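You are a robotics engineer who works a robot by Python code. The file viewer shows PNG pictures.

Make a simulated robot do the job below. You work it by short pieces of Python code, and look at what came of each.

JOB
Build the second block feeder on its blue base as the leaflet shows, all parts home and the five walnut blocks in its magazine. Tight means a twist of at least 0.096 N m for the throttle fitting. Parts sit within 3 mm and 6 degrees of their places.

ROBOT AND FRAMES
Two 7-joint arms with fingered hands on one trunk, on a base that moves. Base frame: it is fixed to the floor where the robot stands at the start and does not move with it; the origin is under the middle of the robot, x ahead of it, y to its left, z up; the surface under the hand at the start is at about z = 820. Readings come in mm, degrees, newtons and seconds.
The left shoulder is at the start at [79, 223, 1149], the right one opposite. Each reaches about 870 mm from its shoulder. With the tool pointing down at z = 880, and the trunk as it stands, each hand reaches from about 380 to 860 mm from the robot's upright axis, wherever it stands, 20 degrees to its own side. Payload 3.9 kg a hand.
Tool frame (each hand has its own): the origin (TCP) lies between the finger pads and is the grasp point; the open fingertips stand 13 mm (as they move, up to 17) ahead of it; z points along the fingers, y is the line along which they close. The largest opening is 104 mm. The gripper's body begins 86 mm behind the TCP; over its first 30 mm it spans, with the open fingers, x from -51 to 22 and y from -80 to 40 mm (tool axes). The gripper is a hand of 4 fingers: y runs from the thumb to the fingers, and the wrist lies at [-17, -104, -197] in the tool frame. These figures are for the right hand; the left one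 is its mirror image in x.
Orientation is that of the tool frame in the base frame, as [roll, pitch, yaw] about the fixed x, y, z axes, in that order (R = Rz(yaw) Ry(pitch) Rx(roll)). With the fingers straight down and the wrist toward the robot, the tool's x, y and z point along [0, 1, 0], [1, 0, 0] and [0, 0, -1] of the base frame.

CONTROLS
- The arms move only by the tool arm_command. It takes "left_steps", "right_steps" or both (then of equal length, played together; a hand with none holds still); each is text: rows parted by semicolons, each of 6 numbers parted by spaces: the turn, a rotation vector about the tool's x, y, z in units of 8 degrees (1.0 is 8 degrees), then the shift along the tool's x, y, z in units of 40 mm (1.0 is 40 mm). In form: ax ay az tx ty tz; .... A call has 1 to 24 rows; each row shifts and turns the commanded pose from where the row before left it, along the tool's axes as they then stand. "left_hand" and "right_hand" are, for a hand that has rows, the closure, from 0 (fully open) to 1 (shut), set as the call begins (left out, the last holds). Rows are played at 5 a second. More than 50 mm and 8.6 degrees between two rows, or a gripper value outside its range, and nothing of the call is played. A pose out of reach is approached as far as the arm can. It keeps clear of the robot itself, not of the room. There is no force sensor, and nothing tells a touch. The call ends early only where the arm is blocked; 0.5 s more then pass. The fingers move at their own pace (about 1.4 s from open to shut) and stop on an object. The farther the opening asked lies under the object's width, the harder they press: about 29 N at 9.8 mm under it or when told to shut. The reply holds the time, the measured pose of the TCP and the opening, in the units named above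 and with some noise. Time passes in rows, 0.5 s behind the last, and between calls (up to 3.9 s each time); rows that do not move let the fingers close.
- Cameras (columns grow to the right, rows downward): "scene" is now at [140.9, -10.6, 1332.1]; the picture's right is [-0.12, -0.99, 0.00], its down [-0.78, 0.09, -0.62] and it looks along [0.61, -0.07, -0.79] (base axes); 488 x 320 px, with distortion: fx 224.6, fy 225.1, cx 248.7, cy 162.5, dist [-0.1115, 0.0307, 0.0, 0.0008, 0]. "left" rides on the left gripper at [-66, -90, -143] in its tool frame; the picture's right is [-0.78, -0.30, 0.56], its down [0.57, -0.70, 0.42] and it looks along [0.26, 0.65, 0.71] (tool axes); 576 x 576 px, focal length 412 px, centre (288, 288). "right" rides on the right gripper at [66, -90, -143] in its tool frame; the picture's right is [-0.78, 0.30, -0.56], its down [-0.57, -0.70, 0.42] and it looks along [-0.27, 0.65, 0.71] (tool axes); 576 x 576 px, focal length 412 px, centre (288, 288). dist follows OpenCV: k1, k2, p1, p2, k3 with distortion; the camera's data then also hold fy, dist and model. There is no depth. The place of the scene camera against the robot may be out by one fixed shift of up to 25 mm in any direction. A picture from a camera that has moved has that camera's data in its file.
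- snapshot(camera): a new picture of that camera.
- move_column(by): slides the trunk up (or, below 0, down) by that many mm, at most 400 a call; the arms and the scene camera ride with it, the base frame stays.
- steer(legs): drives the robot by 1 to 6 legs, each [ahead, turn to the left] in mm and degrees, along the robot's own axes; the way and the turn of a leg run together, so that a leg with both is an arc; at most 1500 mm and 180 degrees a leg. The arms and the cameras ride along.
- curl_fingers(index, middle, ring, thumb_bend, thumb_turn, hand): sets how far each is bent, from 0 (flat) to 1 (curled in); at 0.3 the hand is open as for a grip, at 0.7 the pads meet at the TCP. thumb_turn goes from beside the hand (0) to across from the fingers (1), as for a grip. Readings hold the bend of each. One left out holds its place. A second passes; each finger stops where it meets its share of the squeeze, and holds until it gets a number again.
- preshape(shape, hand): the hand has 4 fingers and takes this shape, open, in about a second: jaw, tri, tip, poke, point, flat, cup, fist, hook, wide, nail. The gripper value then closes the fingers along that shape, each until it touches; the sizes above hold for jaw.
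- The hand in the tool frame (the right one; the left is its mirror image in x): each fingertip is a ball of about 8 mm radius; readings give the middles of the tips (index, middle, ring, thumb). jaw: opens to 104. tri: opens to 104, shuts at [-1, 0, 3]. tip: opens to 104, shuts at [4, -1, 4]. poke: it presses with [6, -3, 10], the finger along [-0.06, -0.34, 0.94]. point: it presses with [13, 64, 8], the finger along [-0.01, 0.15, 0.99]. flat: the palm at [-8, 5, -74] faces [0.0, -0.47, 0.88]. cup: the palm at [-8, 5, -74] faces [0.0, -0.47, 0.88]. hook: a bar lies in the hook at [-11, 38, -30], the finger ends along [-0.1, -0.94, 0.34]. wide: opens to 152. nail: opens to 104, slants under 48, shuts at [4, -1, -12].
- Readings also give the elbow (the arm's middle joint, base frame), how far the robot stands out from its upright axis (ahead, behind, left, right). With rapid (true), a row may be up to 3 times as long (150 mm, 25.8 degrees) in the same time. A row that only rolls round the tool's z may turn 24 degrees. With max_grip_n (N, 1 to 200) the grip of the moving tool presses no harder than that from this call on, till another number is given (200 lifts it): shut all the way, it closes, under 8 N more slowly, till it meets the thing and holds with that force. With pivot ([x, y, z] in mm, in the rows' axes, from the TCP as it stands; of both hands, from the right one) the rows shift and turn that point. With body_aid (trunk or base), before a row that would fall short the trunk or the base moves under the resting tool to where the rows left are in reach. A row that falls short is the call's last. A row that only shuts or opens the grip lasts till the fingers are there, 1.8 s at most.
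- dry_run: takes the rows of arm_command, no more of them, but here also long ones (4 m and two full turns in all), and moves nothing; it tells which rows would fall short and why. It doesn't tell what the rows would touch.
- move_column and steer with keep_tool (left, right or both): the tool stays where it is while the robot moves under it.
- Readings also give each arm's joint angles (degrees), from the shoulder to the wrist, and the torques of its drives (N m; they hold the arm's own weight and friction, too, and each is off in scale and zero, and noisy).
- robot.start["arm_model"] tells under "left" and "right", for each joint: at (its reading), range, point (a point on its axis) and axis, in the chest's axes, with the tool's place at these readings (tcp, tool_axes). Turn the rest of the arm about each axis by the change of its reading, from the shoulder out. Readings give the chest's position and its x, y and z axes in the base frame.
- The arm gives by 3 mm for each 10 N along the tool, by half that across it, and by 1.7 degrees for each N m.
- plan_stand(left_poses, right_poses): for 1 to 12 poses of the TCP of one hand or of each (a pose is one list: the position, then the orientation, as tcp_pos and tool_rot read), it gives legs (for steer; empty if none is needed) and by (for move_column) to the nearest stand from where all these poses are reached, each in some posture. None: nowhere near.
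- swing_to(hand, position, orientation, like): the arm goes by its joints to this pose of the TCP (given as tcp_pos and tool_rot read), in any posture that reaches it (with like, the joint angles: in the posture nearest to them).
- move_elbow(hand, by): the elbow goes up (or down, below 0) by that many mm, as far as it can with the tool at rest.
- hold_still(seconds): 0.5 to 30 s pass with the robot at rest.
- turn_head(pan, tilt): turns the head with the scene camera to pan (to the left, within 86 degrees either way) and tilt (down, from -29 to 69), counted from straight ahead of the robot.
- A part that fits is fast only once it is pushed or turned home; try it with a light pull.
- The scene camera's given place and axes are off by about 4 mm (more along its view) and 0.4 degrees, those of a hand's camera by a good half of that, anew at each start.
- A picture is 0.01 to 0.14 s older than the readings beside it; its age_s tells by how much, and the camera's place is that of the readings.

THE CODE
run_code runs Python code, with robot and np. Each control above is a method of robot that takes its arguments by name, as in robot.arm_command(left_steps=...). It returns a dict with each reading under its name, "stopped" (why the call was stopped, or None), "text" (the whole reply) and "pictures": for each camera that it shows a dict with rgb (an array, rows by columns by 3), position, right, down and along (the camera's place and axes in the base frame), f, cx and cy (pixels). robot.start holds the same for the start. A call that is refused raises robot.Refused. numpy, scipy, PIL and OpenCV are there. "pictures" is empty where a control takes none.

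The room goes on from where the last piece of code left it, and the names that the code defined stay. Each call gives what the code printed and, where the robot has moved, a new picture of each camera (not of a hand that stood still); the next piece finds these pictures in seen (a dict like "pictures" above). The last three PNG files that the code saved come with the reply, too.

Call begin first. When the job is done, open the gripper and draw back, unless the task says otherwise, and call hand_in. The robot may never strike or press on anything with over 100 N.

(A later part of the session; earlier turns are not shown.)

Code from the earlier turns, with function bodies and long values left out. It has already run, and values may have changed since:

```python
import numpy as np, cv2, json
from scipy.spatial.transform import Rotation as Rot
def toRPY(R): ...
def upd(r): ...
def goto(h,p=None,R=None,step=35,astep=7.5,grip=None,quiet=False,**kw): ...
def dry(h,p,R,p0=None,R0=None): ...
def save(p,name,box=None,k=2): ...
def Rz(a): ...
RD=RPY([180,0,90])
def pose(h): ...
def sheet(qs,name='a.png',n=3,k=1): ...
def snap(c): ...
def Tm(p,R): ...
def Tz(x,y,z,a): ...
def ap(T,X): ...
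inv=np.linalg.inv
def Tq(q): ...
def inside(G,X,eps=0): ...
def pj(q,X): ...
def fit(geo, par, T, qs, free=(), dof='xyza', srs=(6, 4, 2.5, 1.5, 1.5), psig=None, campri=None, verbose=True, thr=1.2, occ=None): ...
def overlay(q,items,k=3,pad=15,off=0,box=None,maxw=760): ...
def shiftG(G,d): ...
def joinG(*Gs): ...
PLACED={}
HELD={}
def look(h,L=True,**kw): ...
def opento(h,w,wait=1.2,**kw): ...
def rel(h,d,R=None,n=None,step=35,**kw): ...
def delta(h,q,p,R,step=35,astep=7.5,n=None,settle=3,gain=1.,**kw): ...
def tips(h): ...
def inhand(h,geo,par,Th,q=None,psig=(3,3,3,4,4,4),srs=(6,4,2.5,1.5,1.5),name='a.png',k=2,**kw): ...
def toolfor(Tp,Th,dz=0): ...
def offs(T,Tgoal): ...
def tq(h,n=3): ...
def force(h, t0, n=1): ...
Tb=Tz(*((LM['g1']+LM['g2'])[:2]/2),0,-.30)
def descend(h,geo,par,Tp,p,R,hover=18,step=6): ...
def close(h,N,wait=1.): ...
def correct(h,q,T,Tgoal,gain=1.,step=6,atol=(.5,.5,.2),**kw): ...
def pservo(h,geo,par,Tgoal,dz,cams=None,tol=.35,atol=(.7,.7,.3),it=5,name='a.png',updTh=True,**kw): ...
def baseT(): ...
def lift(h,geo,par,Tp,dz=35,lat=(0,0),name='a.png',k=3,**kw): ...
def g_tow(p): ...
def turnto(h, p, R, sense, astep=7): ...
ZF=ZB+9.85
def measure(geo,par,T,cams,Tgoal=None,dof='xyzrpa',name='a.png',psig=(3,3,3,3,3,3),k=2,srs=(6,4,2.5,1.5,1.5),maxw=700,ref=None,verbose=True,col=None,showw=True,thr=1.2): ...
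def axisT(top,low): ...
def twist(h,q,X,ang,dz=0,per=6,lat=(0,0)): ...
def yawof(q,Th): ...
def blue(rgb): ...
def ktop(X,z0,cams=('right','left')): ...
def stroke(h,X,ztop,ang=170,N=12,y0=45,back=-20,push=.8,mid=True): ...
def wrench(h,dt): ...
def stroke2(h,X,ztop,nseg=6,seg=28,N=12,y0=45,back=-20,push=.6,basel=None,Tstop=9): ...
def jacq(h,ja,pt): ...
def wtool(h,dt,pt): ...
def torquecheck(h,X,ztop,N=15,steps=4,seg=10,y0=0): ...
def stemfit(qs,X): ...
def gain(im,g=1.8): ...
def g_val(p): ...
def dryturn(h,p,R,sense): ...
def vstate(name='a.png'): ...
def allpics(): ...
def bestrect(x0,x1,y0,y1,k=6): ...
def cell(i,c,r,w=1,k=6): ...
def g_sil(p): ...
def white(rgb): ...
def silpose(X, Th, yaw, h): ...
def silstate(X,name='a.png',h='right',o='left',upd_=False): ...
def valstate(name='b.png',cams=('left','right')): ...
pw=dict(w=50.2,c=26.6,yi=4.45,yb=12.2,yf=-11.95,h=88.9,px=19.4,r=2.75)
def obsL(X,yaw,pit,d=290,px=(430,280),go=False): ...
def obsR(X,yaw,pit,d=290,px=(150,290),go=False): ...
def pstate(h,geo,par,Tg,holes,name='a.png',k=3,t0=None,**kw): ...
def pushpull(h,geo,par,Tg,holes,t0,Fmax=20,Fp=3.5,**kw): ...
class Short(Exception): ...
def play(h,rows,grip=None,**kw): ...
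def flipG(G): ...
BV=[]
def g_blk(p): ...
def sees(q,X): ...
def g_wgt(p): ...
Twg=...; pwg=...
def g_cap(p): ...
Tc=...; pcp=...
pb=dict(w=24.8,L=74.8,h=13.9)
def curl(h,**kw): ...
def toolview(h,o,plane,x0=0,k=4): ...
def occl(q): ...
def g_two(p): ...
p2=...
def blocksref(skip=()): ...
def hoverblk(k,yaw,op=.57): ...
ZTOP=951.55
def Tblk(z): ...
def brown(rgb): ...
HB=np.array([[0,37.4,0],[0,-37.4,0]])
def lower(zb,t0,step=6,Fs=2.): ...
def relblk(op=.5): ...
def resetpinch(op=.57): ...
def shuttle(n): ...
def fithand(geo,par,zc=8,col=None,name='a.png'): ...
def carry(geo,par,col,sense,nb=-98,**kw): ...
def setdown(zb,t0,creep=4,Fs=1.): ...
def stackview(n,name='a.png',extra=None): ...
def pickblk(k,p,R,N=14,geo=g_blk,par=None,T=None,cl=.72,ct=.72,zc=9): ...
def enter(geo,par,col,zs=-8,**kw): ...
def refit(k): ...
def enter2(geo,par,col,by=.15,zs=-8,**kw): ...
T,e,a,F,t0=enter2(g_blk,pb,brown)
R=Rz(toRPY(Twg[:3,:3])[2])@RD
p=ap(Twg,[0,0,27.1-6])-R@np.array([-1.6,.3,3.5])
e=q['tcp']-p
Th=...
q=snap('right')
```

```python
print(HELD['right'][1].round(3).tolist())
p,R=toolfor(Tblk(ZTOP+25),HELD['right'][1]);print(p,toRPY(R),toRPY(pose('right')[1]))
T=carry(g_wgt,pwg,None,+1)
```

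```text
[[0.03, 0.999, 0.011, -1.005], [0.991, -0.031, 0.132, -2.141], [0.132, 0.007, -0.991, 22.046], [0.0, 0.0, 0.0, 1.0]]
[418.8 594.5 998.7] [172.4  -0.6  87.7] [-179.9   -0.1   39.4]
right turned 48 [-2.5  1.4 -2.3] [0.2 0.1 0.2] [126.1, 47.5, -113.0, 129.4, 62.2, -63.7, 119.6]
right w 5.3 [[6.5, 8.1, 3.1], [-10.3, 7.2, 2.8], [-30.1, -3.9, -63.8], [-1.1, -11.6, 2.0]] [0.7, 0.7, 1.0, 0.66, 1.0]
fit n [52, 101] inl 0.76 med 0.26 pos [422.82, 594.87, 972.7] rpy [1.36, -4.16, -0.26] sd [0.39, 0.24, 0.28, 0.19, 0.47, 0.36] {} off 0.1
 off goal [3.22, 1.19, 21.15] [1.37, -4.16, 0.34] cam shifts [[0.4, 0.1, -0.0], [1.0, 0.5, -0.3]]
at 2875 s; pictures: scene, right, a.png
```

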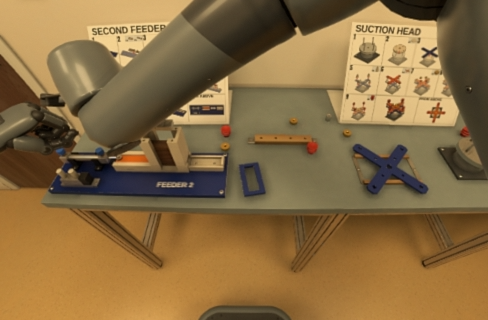

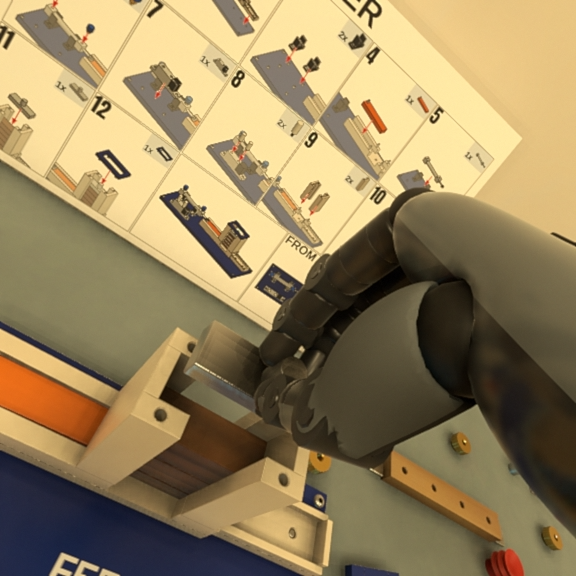

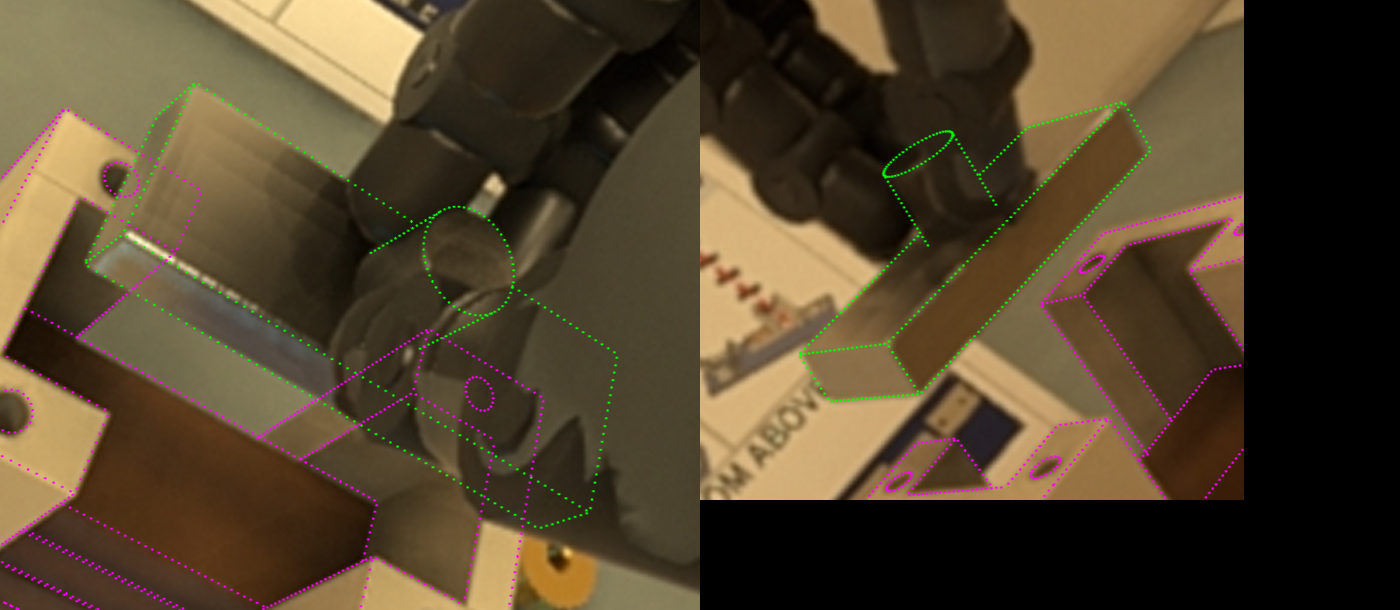

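```python
T,qs=pservo('right',g_wgt,pwg,Tblk(ZTOP)@Tz(0,.15,0,0),14,it=5,k=4)
print(HELD['right'][1].round(3).tolist());tips('right')
```

```text
part 0 [3.62, 0.96, 7.03] [1.29, -4.58, 0.68]
 part 1 [-0.95, -0.56, 1.53] [-0.01, -0.11, -0.21]
 part 2 [-0.14, -0.2, 0.37] [0.19, 0.59, -0.47]
 part 3 [-0.79, 0.17, 0.6] [0.51, 1.26, -0.74]
 part 4 [1.34, 0.33, 0.23] [0.34, -0.7, 1.02]
 part 5 [-0.73, 0.64, -0.18] [0.43, 0.12, -0.44]
[[0.034, 0.999, -0.025, -1.11], [0.997, -0.032, 0.071, -1.279], [0.07, -0.027, -0.997, 24.378], [0.0, 0.0, 0.0, 1.0]]
right w 5.2 [[6.5, 8.1, 3.1], [-11.5, 7.2, 3.9], [-30.1, -3.9, -63.8], [-1.1, -11.6, 2.0]] [0.7, 0.7, 1.0, 0.66, 1.0]
at 2880 s; pictures: scene, right, a.png
```

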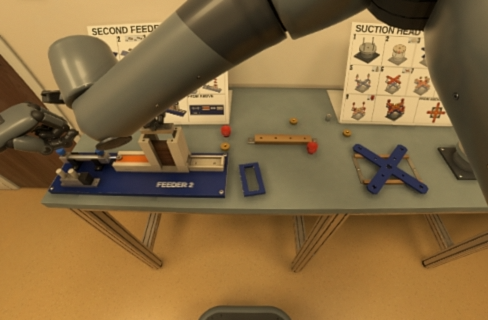

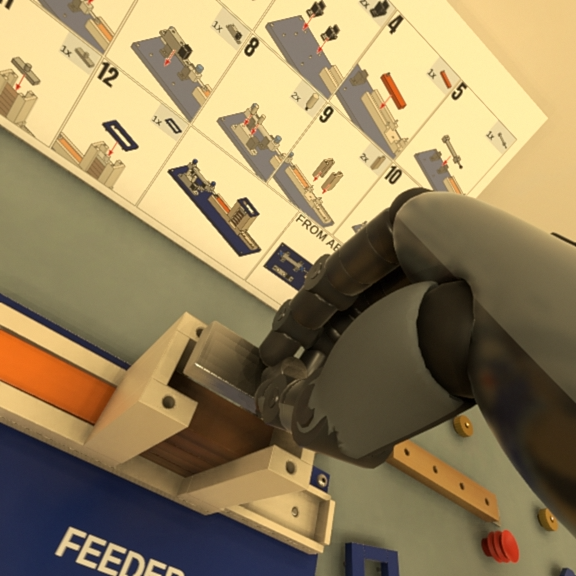

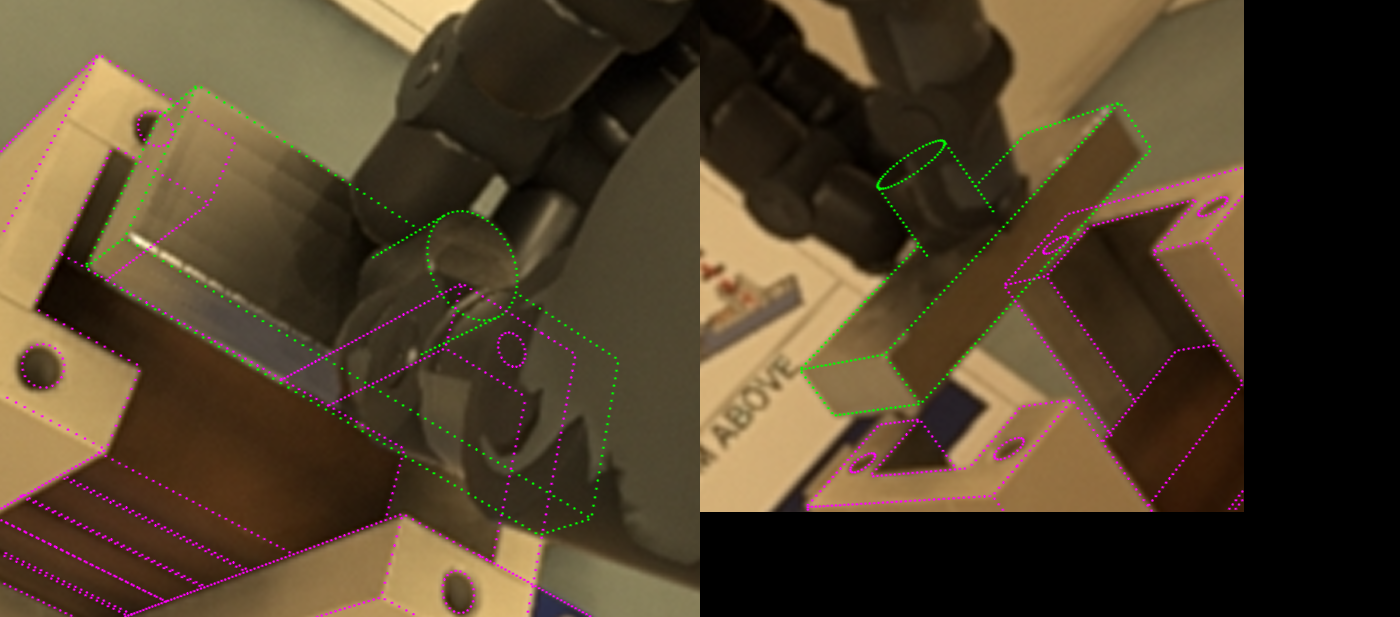

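```python
Tg=Tblk(ZTOP)@Tz(0,.15,0,0)
Ths=[]
for i in range(4):
    T,e,a,F=pstate('right',g_wgt,pwg,Tg,HB,k=4);Ths.append(HELD['right'][1].copy())
def meanT(Ts): return Tm(np.mean([t[:3,3] for t in Ts],0),Rot.from_matrix(np.array([t[:3,:3] for t in Ts])).mean().as_matrix())
Th=meanT(Ths);HELD['right']=(g_wgt(pwg),Th);print(Th.round(3).tolist())
```

```text
e [-0.9, 0.7, 13.9] a [0.5, 0.2, -0.5] holes [[-0.6, 0.7, 14.2], [-1.2, 0.7, 13.6]] F [0.0, 0.0, 0.0] inh 24.3
e [-0.8, 0.7, 13.8] a [0.4, 0.2, -0.5] holes [[-0.5, 0.7, 14.1], [-1.1, 0.7, 13.6]] F [0.0, 0.0, 0.0] inh 24.3
e [-0.8, 0.7, 13.9] a [0.4, 0.3, -0.5] holes [[-0.5, 0.7, 14.1], [-1.2, 0.7, 13.6]] F [0.0, 0.0, 0.0] inh 24.3
e [-0.9, 0.7, 13.9] a [0.4, 0.3, -0.5] holes [[-0.5, 0.7, 14.2], [-1.2, 0.7, 13.6]] F [0.0, 0.0, 0.0] inh 24.3
[[0.033, 0.999, -0.025, -1.104], [0.997, -0.031, 0.073, -1.399], [0.072, -0.027, -0.997, 24.318], [0.0, 0.0, 0.0, 1.0]]
at 2880 s; pictures: a.png
```

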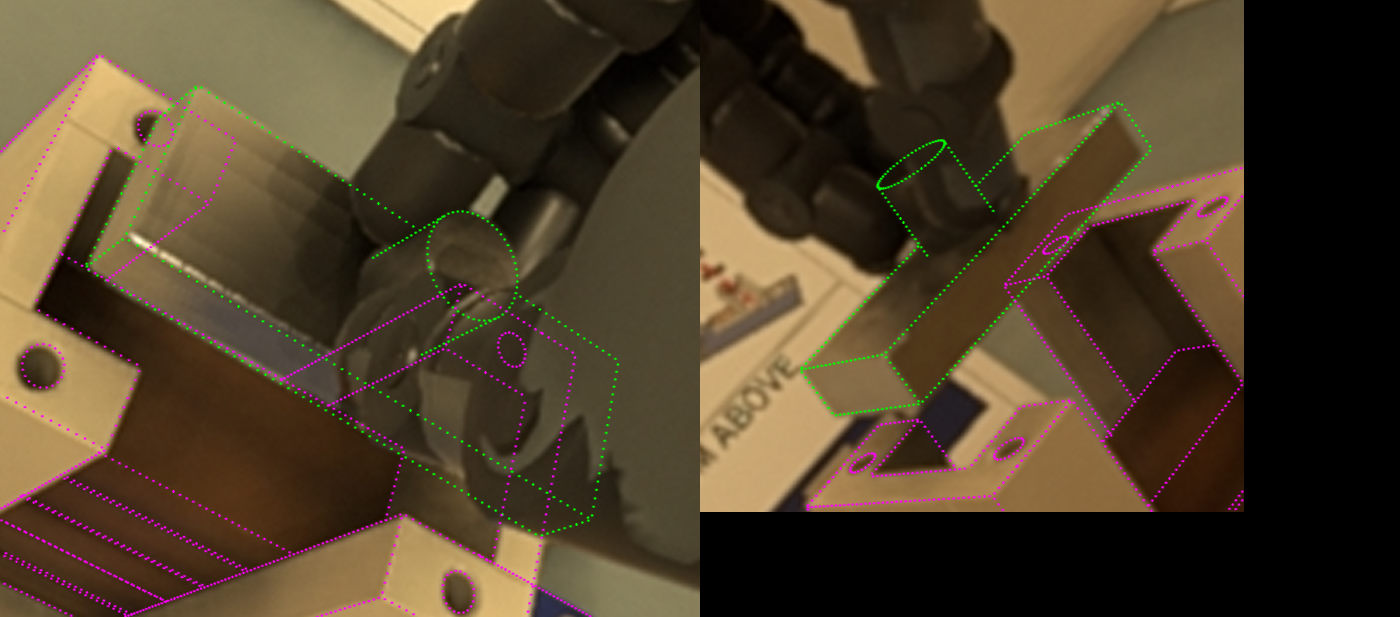

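```python
q=look('right');T=Tq(q)@Th
correct('right',q,T,Tg@Tz(0,0,7,0),gain=.8,atol=(.6,.6,.2))
T,e,a,F=pstate('right',g_wgt,pwg,Tg,HB,k=4)
```

```text
e [1.5, -0.0, 8.4] a [0.7, -0.3, 1.0] holes [[0.8, -0.0, 8.9], [2.2, -0.0, 8.0]] F [0.0, 0.0, 0.0] inh 25.0
at 2881 s; pictures: scene, right, a.png
```

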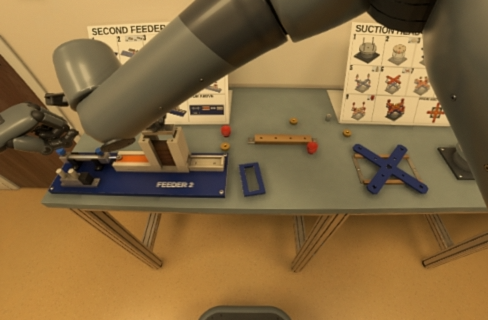

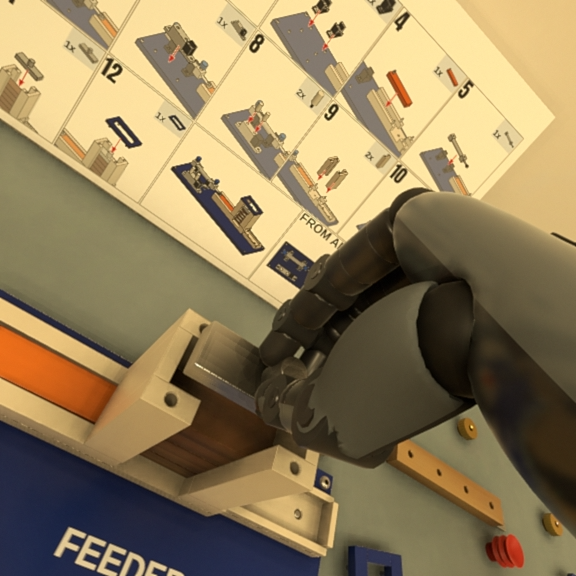

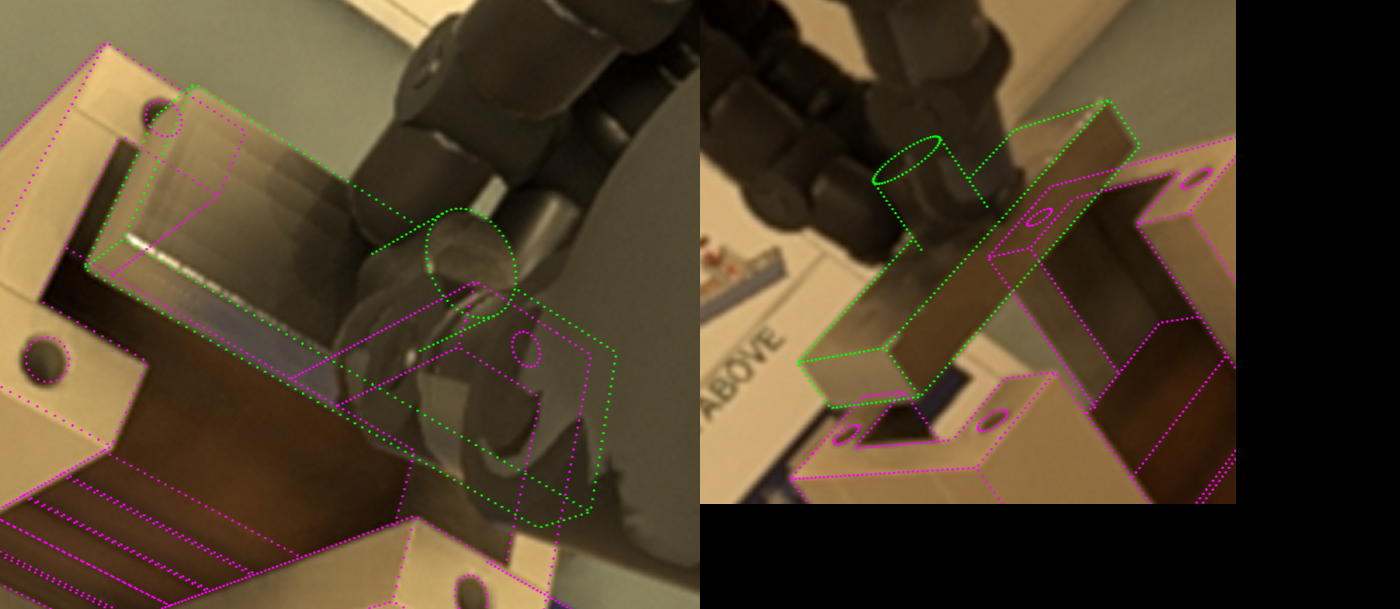

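```python
for i in range(5):
    q=look('right');T=Tq(q)@HELD['right'][1]
    correct('right',q,T,Tg@Tz(0,0,7,0),gain=.4,atol=(1,1,.3))
    T,e,a,F=pstate('right',g_wgt,pwg,Tg,HB,k=4)
    if abs(e[:2]).max()<.45 and abs(a[2])<.4: break
print(HELD['right'][1].round(3).tolist())
```

```text
e [0.7, -1.0, 7.8] a [0.2, -0.6, -0.1] holes [[0.8, -1.0, 7.9], [0.6, -1.0, 7.7]] F [0.0, 0.0, 0.0] inh 24.8
e [1.2, -0.7, 7.3] a [1.4, 0.8, 1.4] holes [[0.3, -0.7, 8.2], [2.0, -0.7, 6.4]] F [0.0, 0.0, 0.0] inh 25.3
e [-0.4, -0.1, 8.0] a [-0.6, -1.2, -1.3] holes [[0.5, -0.2, 7.6], [-1.2, -0.1, 8.4]] F [0.0, 0.0, 0.0] inh 24.7
e [-0.0, -0.5, 8.1] a [-0.6, -1.0, -0.8] holes [[0.5, -0.5, 7.7], [-0.6, -0.5, 8.5]] F [0.0, 0.0, 0.0] inh 24.8
e [-0.1, -0.3, 8.1] a [-0.3, -0.3, -0.6] holes [[0.3, -0.3, 7.9], [-0.5, -0.3, 8.2]] F [0.0, 0.0, 0.0] inh 24.8
[[0.031, 0.999, -0.024, -1.085], [0.998, -0.03, 0.054, -0.345], [0.053, -0.025, -0.998, 24.834], [0.0, 0.0, 0.0, 1.0]]
at 2886 s; pictures: scene, a.png
```

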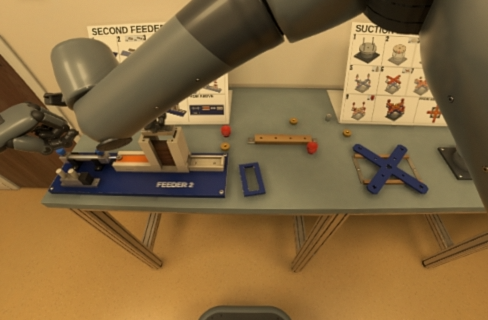

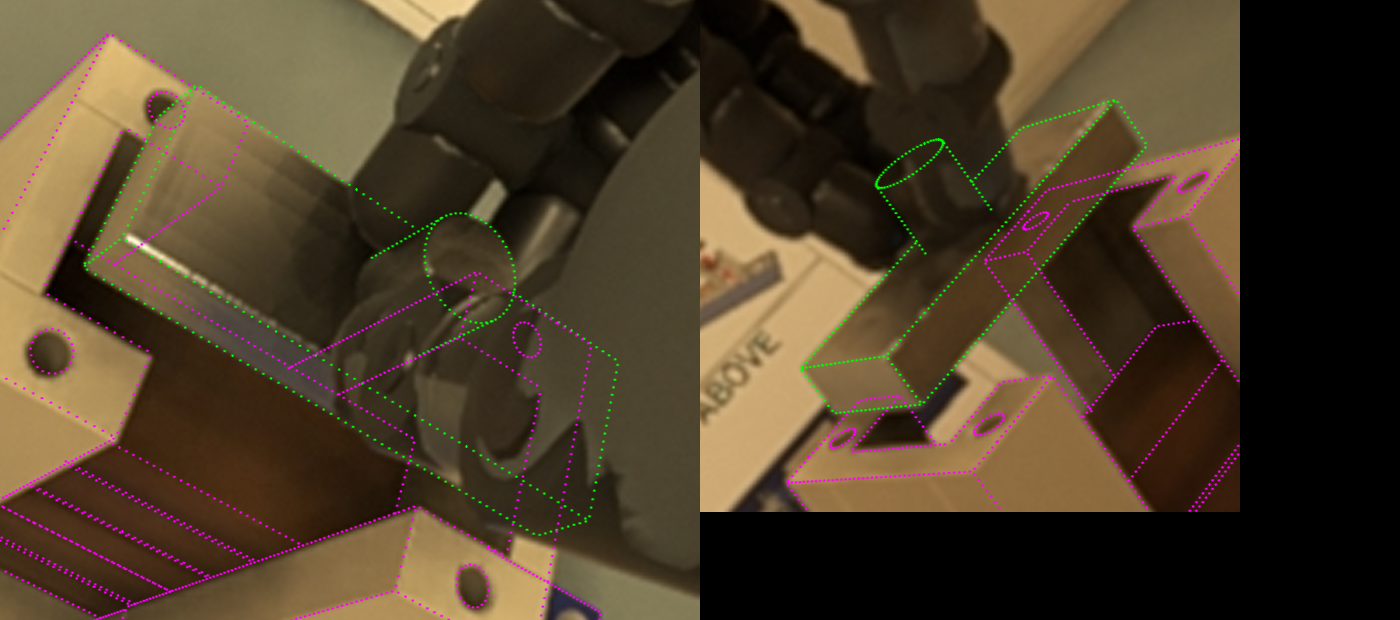

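```python
T,e,a,F,t0=enter2(g_wgt,pwg,None,zs=-5)
```

```text
[-0.04, -0.23, 8.1] [-0.1, -0.0, 0.0]
[-0.41, 0.31, 5.27] [-0.1, -0.2, 0.2]
[0.46, -0.1, 3.27] [0.0, 0.0, -0.3]
[-0.18, 0.36, 1.06] [0.0, -0.2, -0.1]
[0.3, -0.2, -1.06] [-0.2, -0.3, 0.2]
[-0.14, -0.67, -4.28] [-0.2, -0.4, 0.2]
[0.19, -0.44, -6.11] [-0.2, -0.4, 0.2]
e [0.4, -0.8, -6.4] a [-0.8, -1.9, -1.2] holes [[1.2, -0.8, -6.9], [-0.4, -0.8, -5.9]] F [-0.1, -0.3, 0.0] inh 25.3
at 2897 s; pictures: scene, right, a.png
```

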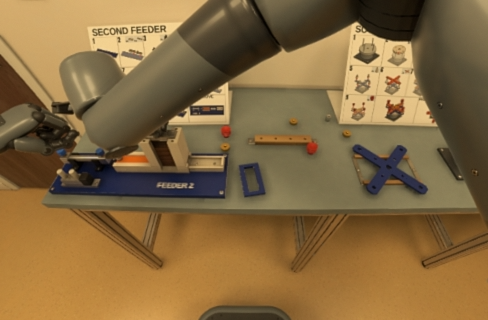

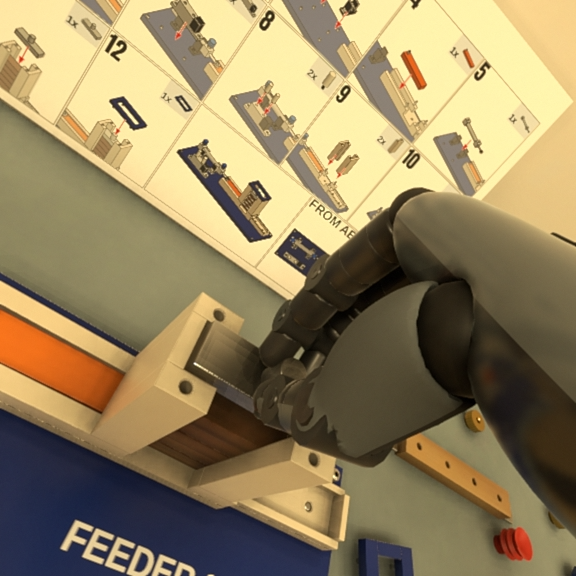

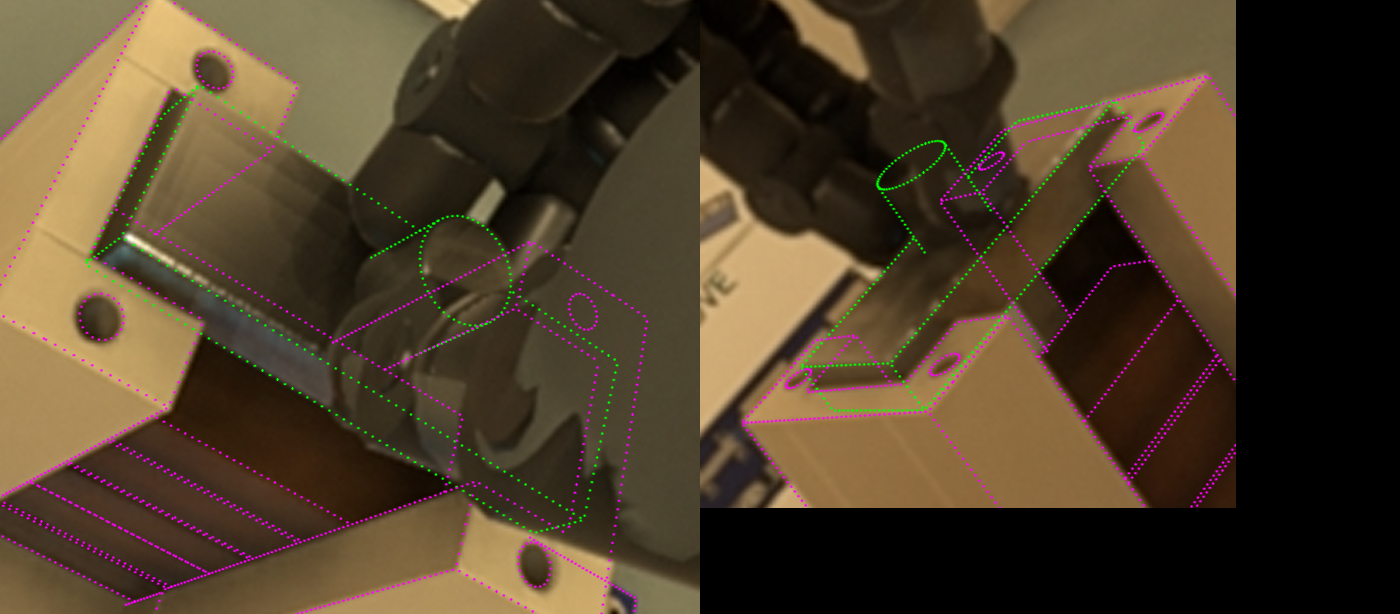

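```python
T=setdown(923,t0,creep=5)
T,e,a,F=pstate('right',g_wgt,pwg,Tblk(920.3),HB,t0=t0,k=4)
```

```text
z 945.6 tcp 970.4 [0.3, -0.3] [-0.2, -0.3, -0.0]
 z 937.4 tcp 962.1 [-1.1, 0.6] [-0.2, -0.6, 0.4]
 z 929.8 tcp 954.6 [-0.7, 0.7] [-0.7, -0.5, 0.3]
 z 923.0 tcp 947.7 [-0.7, -0.2] [-0.5, -0.6, 0.3]
[ 0.3  0.3 -0.3] [419.3 593.7 922.4] 947.1
[ 0.2 -0.  -1.2] [419.5 594.  921. ] 945.7
e [0.2, -2.6, 0.3] a [-1.1, 0.2, 0.3] holes [[0.0, -2.6, -0.4], [0.3, -2.6, 1.1]] F [-1.0, -0.5, 0.1] inh 25.6
at 2908 s; pictures: scene, right, a.png
```

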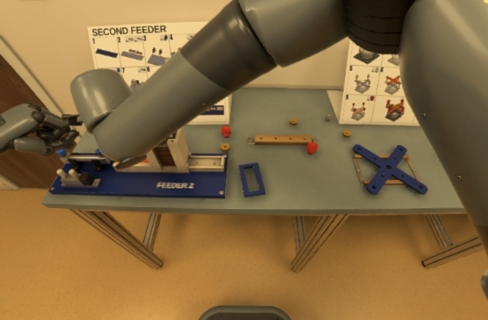

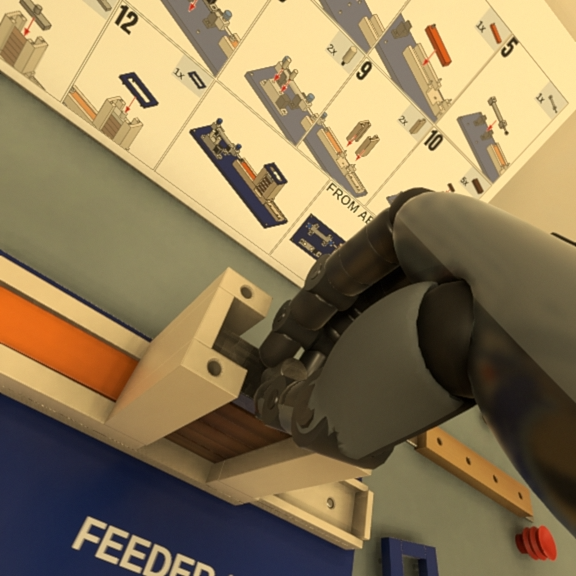

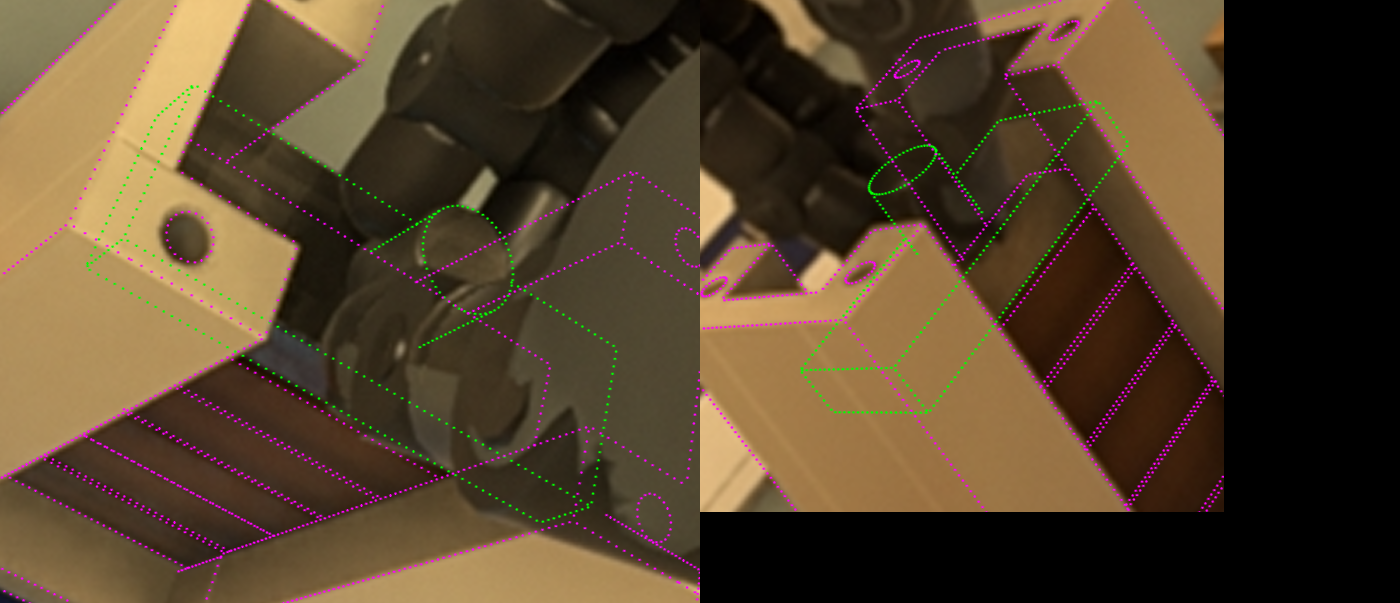

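```python
t1=tq('right',3)
opento('right',28,wait=1.2);tips('right');print(force('right',t1,2))
HELD.pop('right',None)
for i in range(3):
    rel('right',[0,0,10],step=5);print(force('right',t1,2))
rel('right',[0,0,25],step=10)
T,qs=measure(g_wgt,pwg,Tblk(920.3),['right','left'],Tblk(920.3),k=4,psig=(1,1,2,2,2,1))
```

```text
right w 29.2 [[8.7, 22.4, 3.7], [-11.0, 21.6, 3.8], [-30.4, -6.8, -54.4], [-0.2, -22.4, 3.1]] [0.6, 0.59, 0.95, 0.59, 1.0]
[ 0.4 -0.1 -1.9]
[ 0.9 -0.1 -2.5]
[ 0.6 -0.  -2.4]
[ 0.9  0.1 -2.4]
fit n [69, 56] inl 0.85 med 0.16 pos [419.63, 593.14, 920.41] rpy [-0.47, 0.06, 0.21] sd [0.28, 0.32, 0.33, 0.49, 0.35, 0.39] {} off 0.0
 off goal [0.05, -0.57, 0.11] [-0.47, 0.05, 0.76] cam shifts [[0.2, 0.5, 0.4], [0.8, 0.6, -0.2]]
at 2917 s; pictures: scene, right, a.png
```

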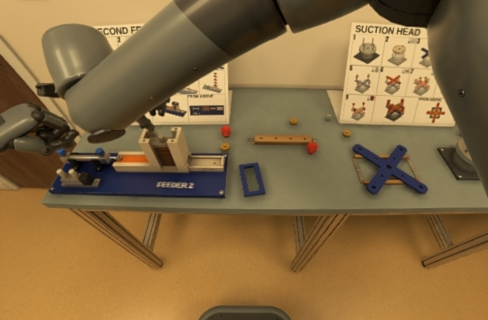

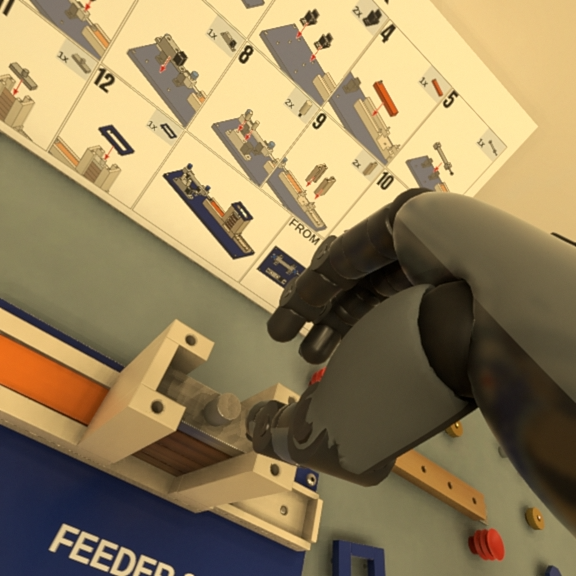

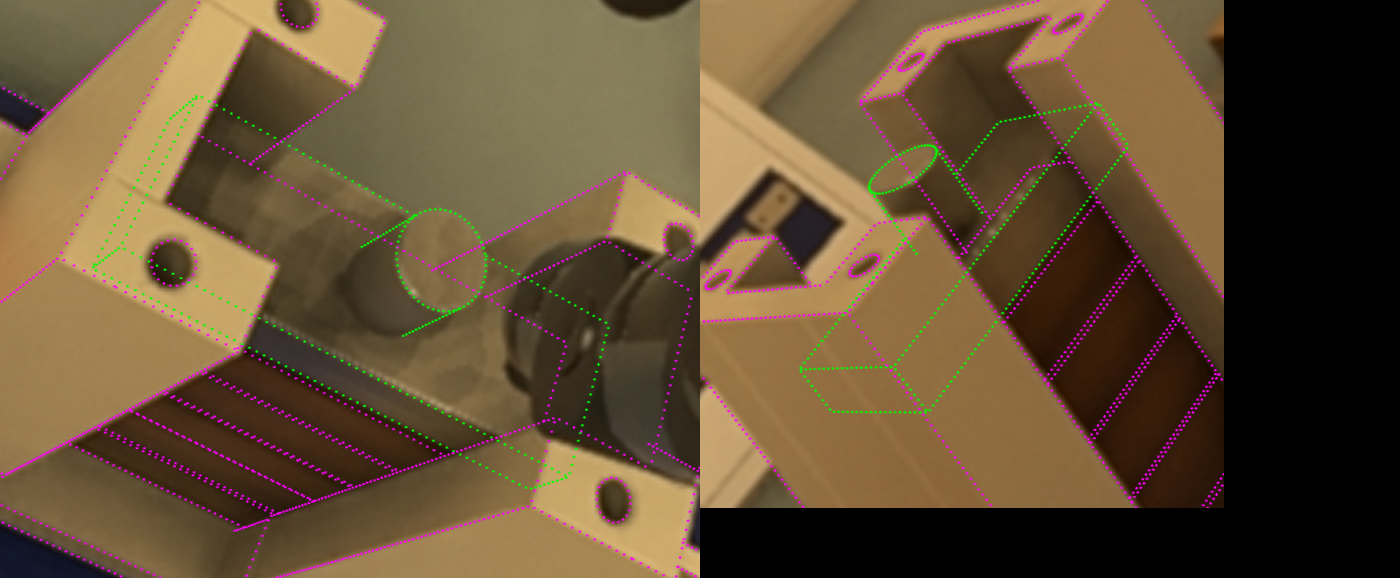

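```python
print(pcp,p2,pw,PLACED['b5'])
Twg=T.copy()
q=snap('right');im=q['rgb'];save(cv2.resize(im[60:290,0:330],None,fx=4,fy=4,interpolation=cv2.INTER_CUBIC),'a.png',k=1)
```

```text
{'w': np.float64(53.459911828463206), 'L': np.float64(95.30775941556828), 'wi': np.float64(27.471474099582743), 'Li': np.float64(76.83329714100431), 'h': np.float64(7.90594198269668)} {'xa': np.float64(0.04901710351662836), 'ya': np.float64(-32.366910950109556), 'xb': np.float64(-0.344310616126833), 'yb': np.float64(-99.8738195939257)} {'w': 50.2, 'c': 26.6, 'yi': 4.45, 'yb': 12.3, 'yf': -11.85, 'h': 89.7, 'px': 19.4, 'r': 2.75} {'box': [(np.float64(-12.6), np.float64(12.200000000000001), np.float64(-103.6), np.float64(-28.800000000000004), np.float64(905.35), np.float64(919.25))], 'cyl': [], 'circ': []}
at 2917 s; pictures: a.png
```

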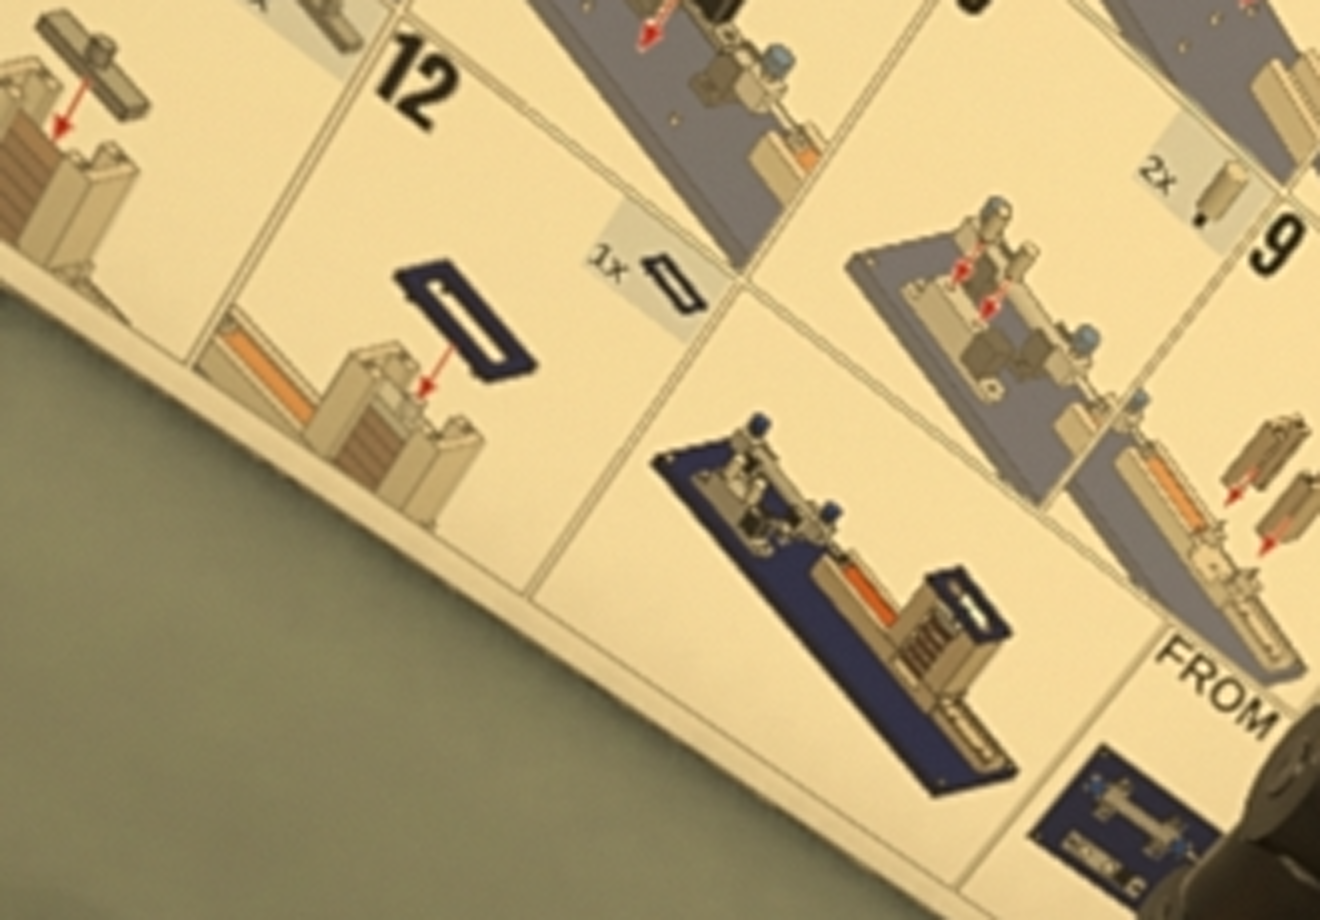

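```python
d=inv(Tb)@Twg;PLACED['wgt']=shiftG(g_wgt(pwg),[-.15,-66.3,920.3])
print(Tc[:3,3],toRPY(Tc[:3,:3]),pose('right')[0],toRPY(pose('right')[1]))
for yaw in (-79,101):
    R=Rz(yaw)@RD
    for z in (900,836):
        print(yaw,z,dry('right',[384.6,378.85,z],R)[:300])
print(dry('right',[419.6,593.7,960],RD)[:300])
```

```text
[384.6 378.9 829.7] [  0.   0. -79.] [ 418.5  595.2 1001.3] [176.7   1.5  87.1]
-79 900 every row is in reach
right fingertips at the last pose, as now bent (base frame): [[501.0, 193.0, 896.0], [481.0, 196.0, 896.0], [467.0, 228.0, 954.0], [499.0, 237.0, 897.0]]
-79 836 every row is in reach
right fingertips at the last pose, as now bent (base frame): [[501.0, 193.0, 832.0], [481.0, 196.0, 832.0], [467.0, 228.0, 890.0], [499.0, 238.0, 833.0]]
101 900 every row is in reach
right fingertips at the last pose, as now bent (base frame): [[490.0, 239.0, 896.0], [510.0, 236.0, 896.0], [524.0, 204.0, 954.0], [492.0, 194.0, 897.0]]
101 836 every row is in reach
right fingertips at the last pose, as now bent (base frame): [[490.0, 239.0, 832.0], [510.0, 236.0, 832.0], [524.0, 204.0, 890.0], [492.0, 194.0, 833.0]]
every row is in reach
right fingertips at the last pose, as now bent (base frame): [[628.0, 405.0, 956.0], [621.0, 387.0, 956.0], [587.0, 379.0, 1014.0], [584.0, 412.0, 957.0]]
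at 2917 s; pictures: scene
```

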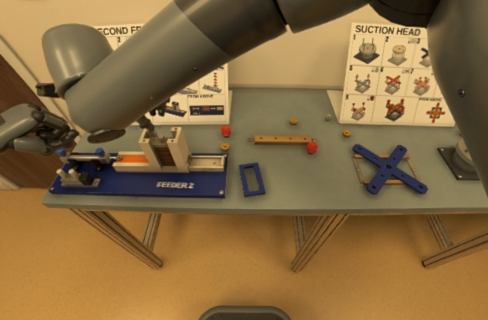

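```python
opento('right',76,wait=0)
goto('right',[420,594,1015],step=10,quiet=True)
qs=[look('right'),look('left')]
print(PLACED['towA']['box'][0])
TW={}
for nm,(x,y,yaw) in dict(A=(.05,-32.37,0),B=(-.34,-99.87,180)).items():
    T0=Tb@Tz(x,y,ZTOP-pw['h'],yaw)
    oth=joinG(*[PLACED[k] for k in PLACED if k!='tow'+nm])
    T,_=fit(g_tow,pw,T0,qs,dof='xyzrpa',psig=[1,1,1,1,1,1],campri=.15,occ=lambda X:inside(oth,ap(inv(Tb),X),.3))
    TW[nm]=T;print(nm,ap(inv(Tb)@T,np.array([[19.4,0,pw['h']],[-19.4,0,pw['h']]])).round(2).tolist(),offs(T,T0))
sheet([overlay(q,[(g_tow(pw),TW['A']),(g_tow(pw),TW['B'])],k=3,maxw=700) for q in qs],'a.png',n=2)
```

```text
(np.float64(-25.050982896483372), np.float64(25.14901710351663), np.float64(-27.916910950109557), np.float64(-20.066910950109556), np.float64(861.85), np.float64(951.5500000000001))
fit n [202, 193] inl 0.86 med 0.19 pos [419.75, 627.38, 861.78] rpy [0.04, -0.08, -0.17] sd [0.2, 0.14, 0.2, 0.06, 0.1, 0.11] {} off 0.0
A [[19.11, -32.46, 951.51], [-19.69, -32.55, 951.45]] (array([-0.2, -0.1, -0.1]), array([ 0. , -0.1,  0.1]))
fit n [125, 204] inl 0.85 med 0.23 pos [419.63, 559.21, 862.14] rpy [0.62, 0.45, 178.96] sd [0.25, 0.3, 0.24, 0.19, 0.15, 0.18] {} off 0.0
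B [[-20.02, -99.39, 951.68], [18.78, -99.89, 951.98]] (array([-0.4,  0.7,  0.3]), array([ 0.6,  0.4, -0.7]))
at 2918 s; pictures: scene, right, a.png
```

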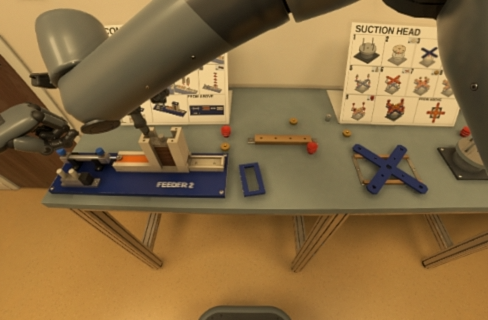

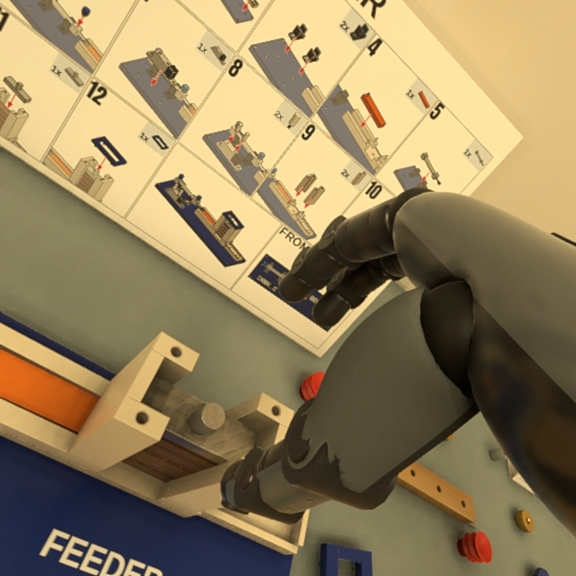

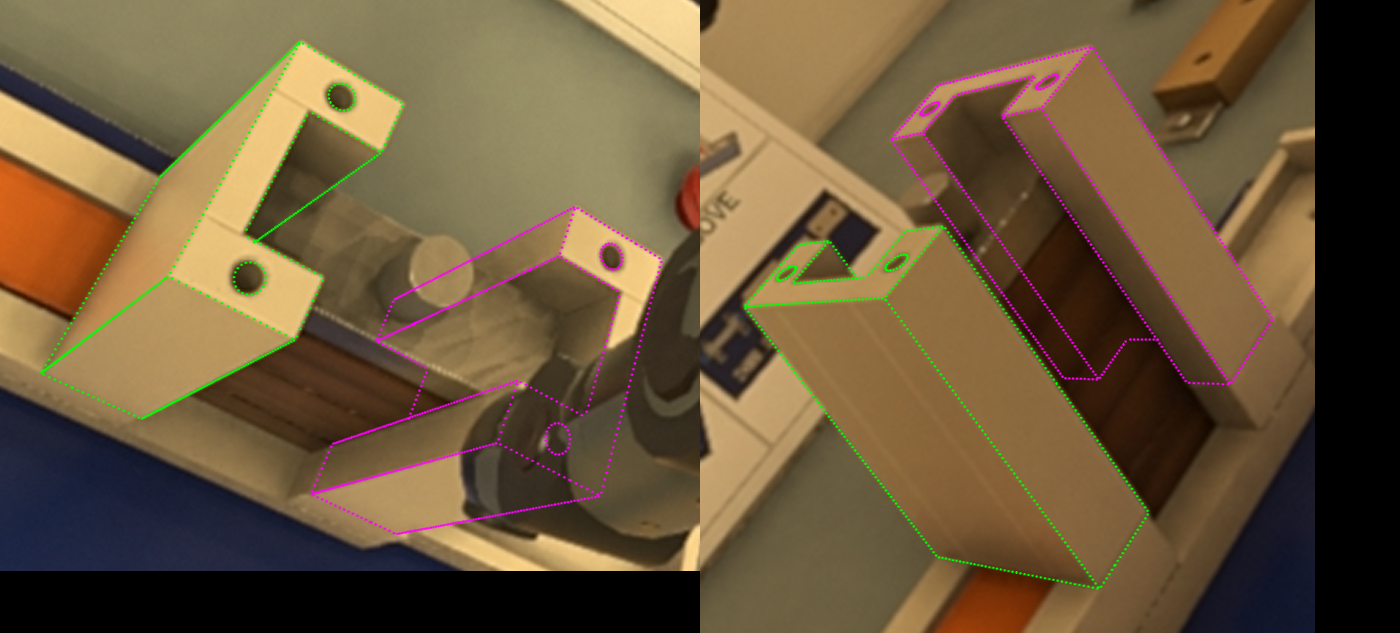

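```python
Rc=Rz(101.03)@RD
goto('right',[400,430,1015],step=25,quiet=True)
turnto('right',[390,380,980],Rc,+1)
goto('right',[384.6,378.85,900],Rc,step=20)
q=look('right');Tc2,_=fit(g_cap,pcp,Tc,[q],dof='xya',psig=[3,3,1,1,1,4]);print(offs(Tc2,Tc));tips('right')
save(overlay(q,[(g_cap(pcp),Tc2)],k=4,maxw=900),'a.png',k=1)
```

```text
right turned 104 [-0.3 -1.3  0.3] [0.1 0.3 0.5] [100.5, 63.8, -90.2, 111.6, 134.6, -50.8, -48.8]
right at [387.  379.2 899.8] err [ 2.4  0.4 -0.2] ang 0.3 w 74.6
fit n [181] inl 0.80 med 0.26 pos [386.58, 379.7, 829.7] rpy [0.0, 0.0, -79.57] sd [0.13, 0.05, 0.11] {} 
(array([-0.5,  2.1,  0. ]), array([ 0. ,  0. , -0.6]))
right w 74.6 [[10.6, 45.0, 4.1], [-11.2, 44.4, 3.5], [-30.4, -6.8, -54.4], [-0.1, -46.7, 2.5]] [0.41, 0.41, 0.95, 0.41, 0.99]
at 2926 s; pictures: scene, right, a.png
```

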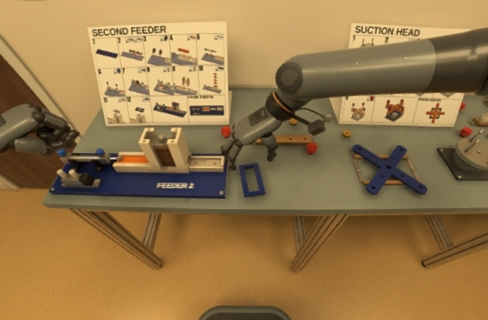

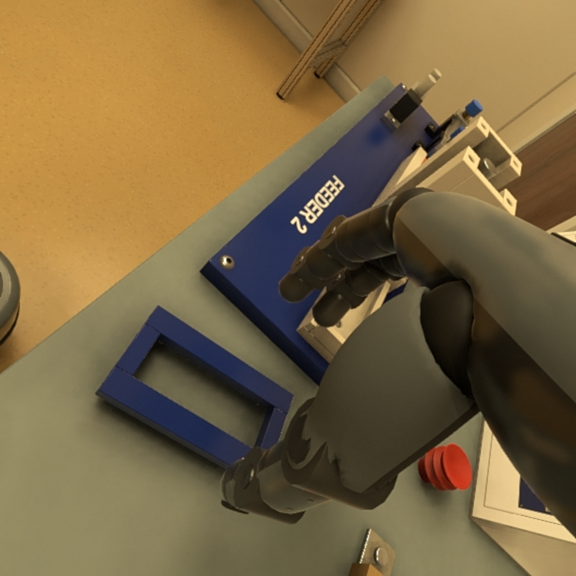

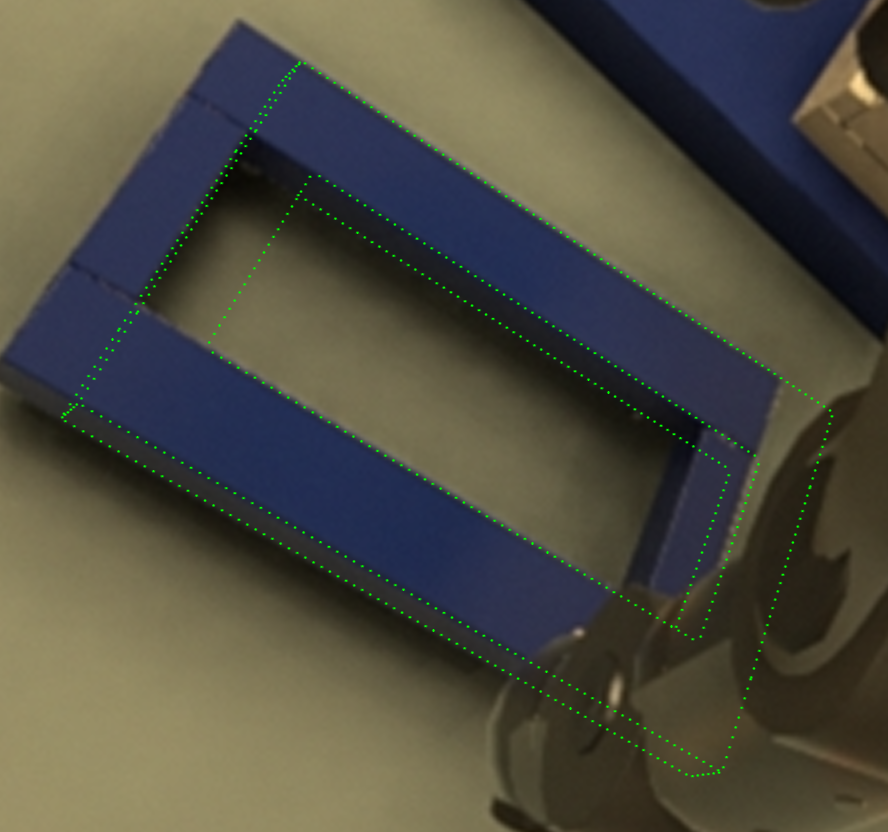

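```python
print(q['d'],q['sd'])
Tc2,_=fit(g_cap,pcp,Tc@Tz(0,-7,0,0),[q],dof='xya',psig=[5,5,1,1,1,4]);print(offs(Tc2,Tc))
ims=[overlay(q,[(g_cap(pcp),Tc2)],k=3,maxw=500)]
print(type(BV),len(BV))
for b in (BV.values() if isinstance(BV,dict) else BV):
    uv=pj(b,Tc[:3,3][None])[0]
    if (uv>0).all() and (uv<576).all(): ims.append(overlay(b,[(g_cap(pcp),Tc),(g_cap(pcp),Tc2)],k=4,maxw=500))
sheet(ims[:6],'a.png',n=3)
```

```text
[-0.3 -1.2 -1.2] [0.1 0.1 0.1]
fit n [253] inl 0.84 med 0.25 pos [376.72, 377.89, 829.7] rpy [0.0, 0.0, -79.6] sd [0.06, 0.04, 0.08] {} 
(array([-0.6, -7.9,  0. ]), array([ 0. ,  0. , -0.6]))
<class 'list'> 7
at 2926 s; pictures: a.png
```

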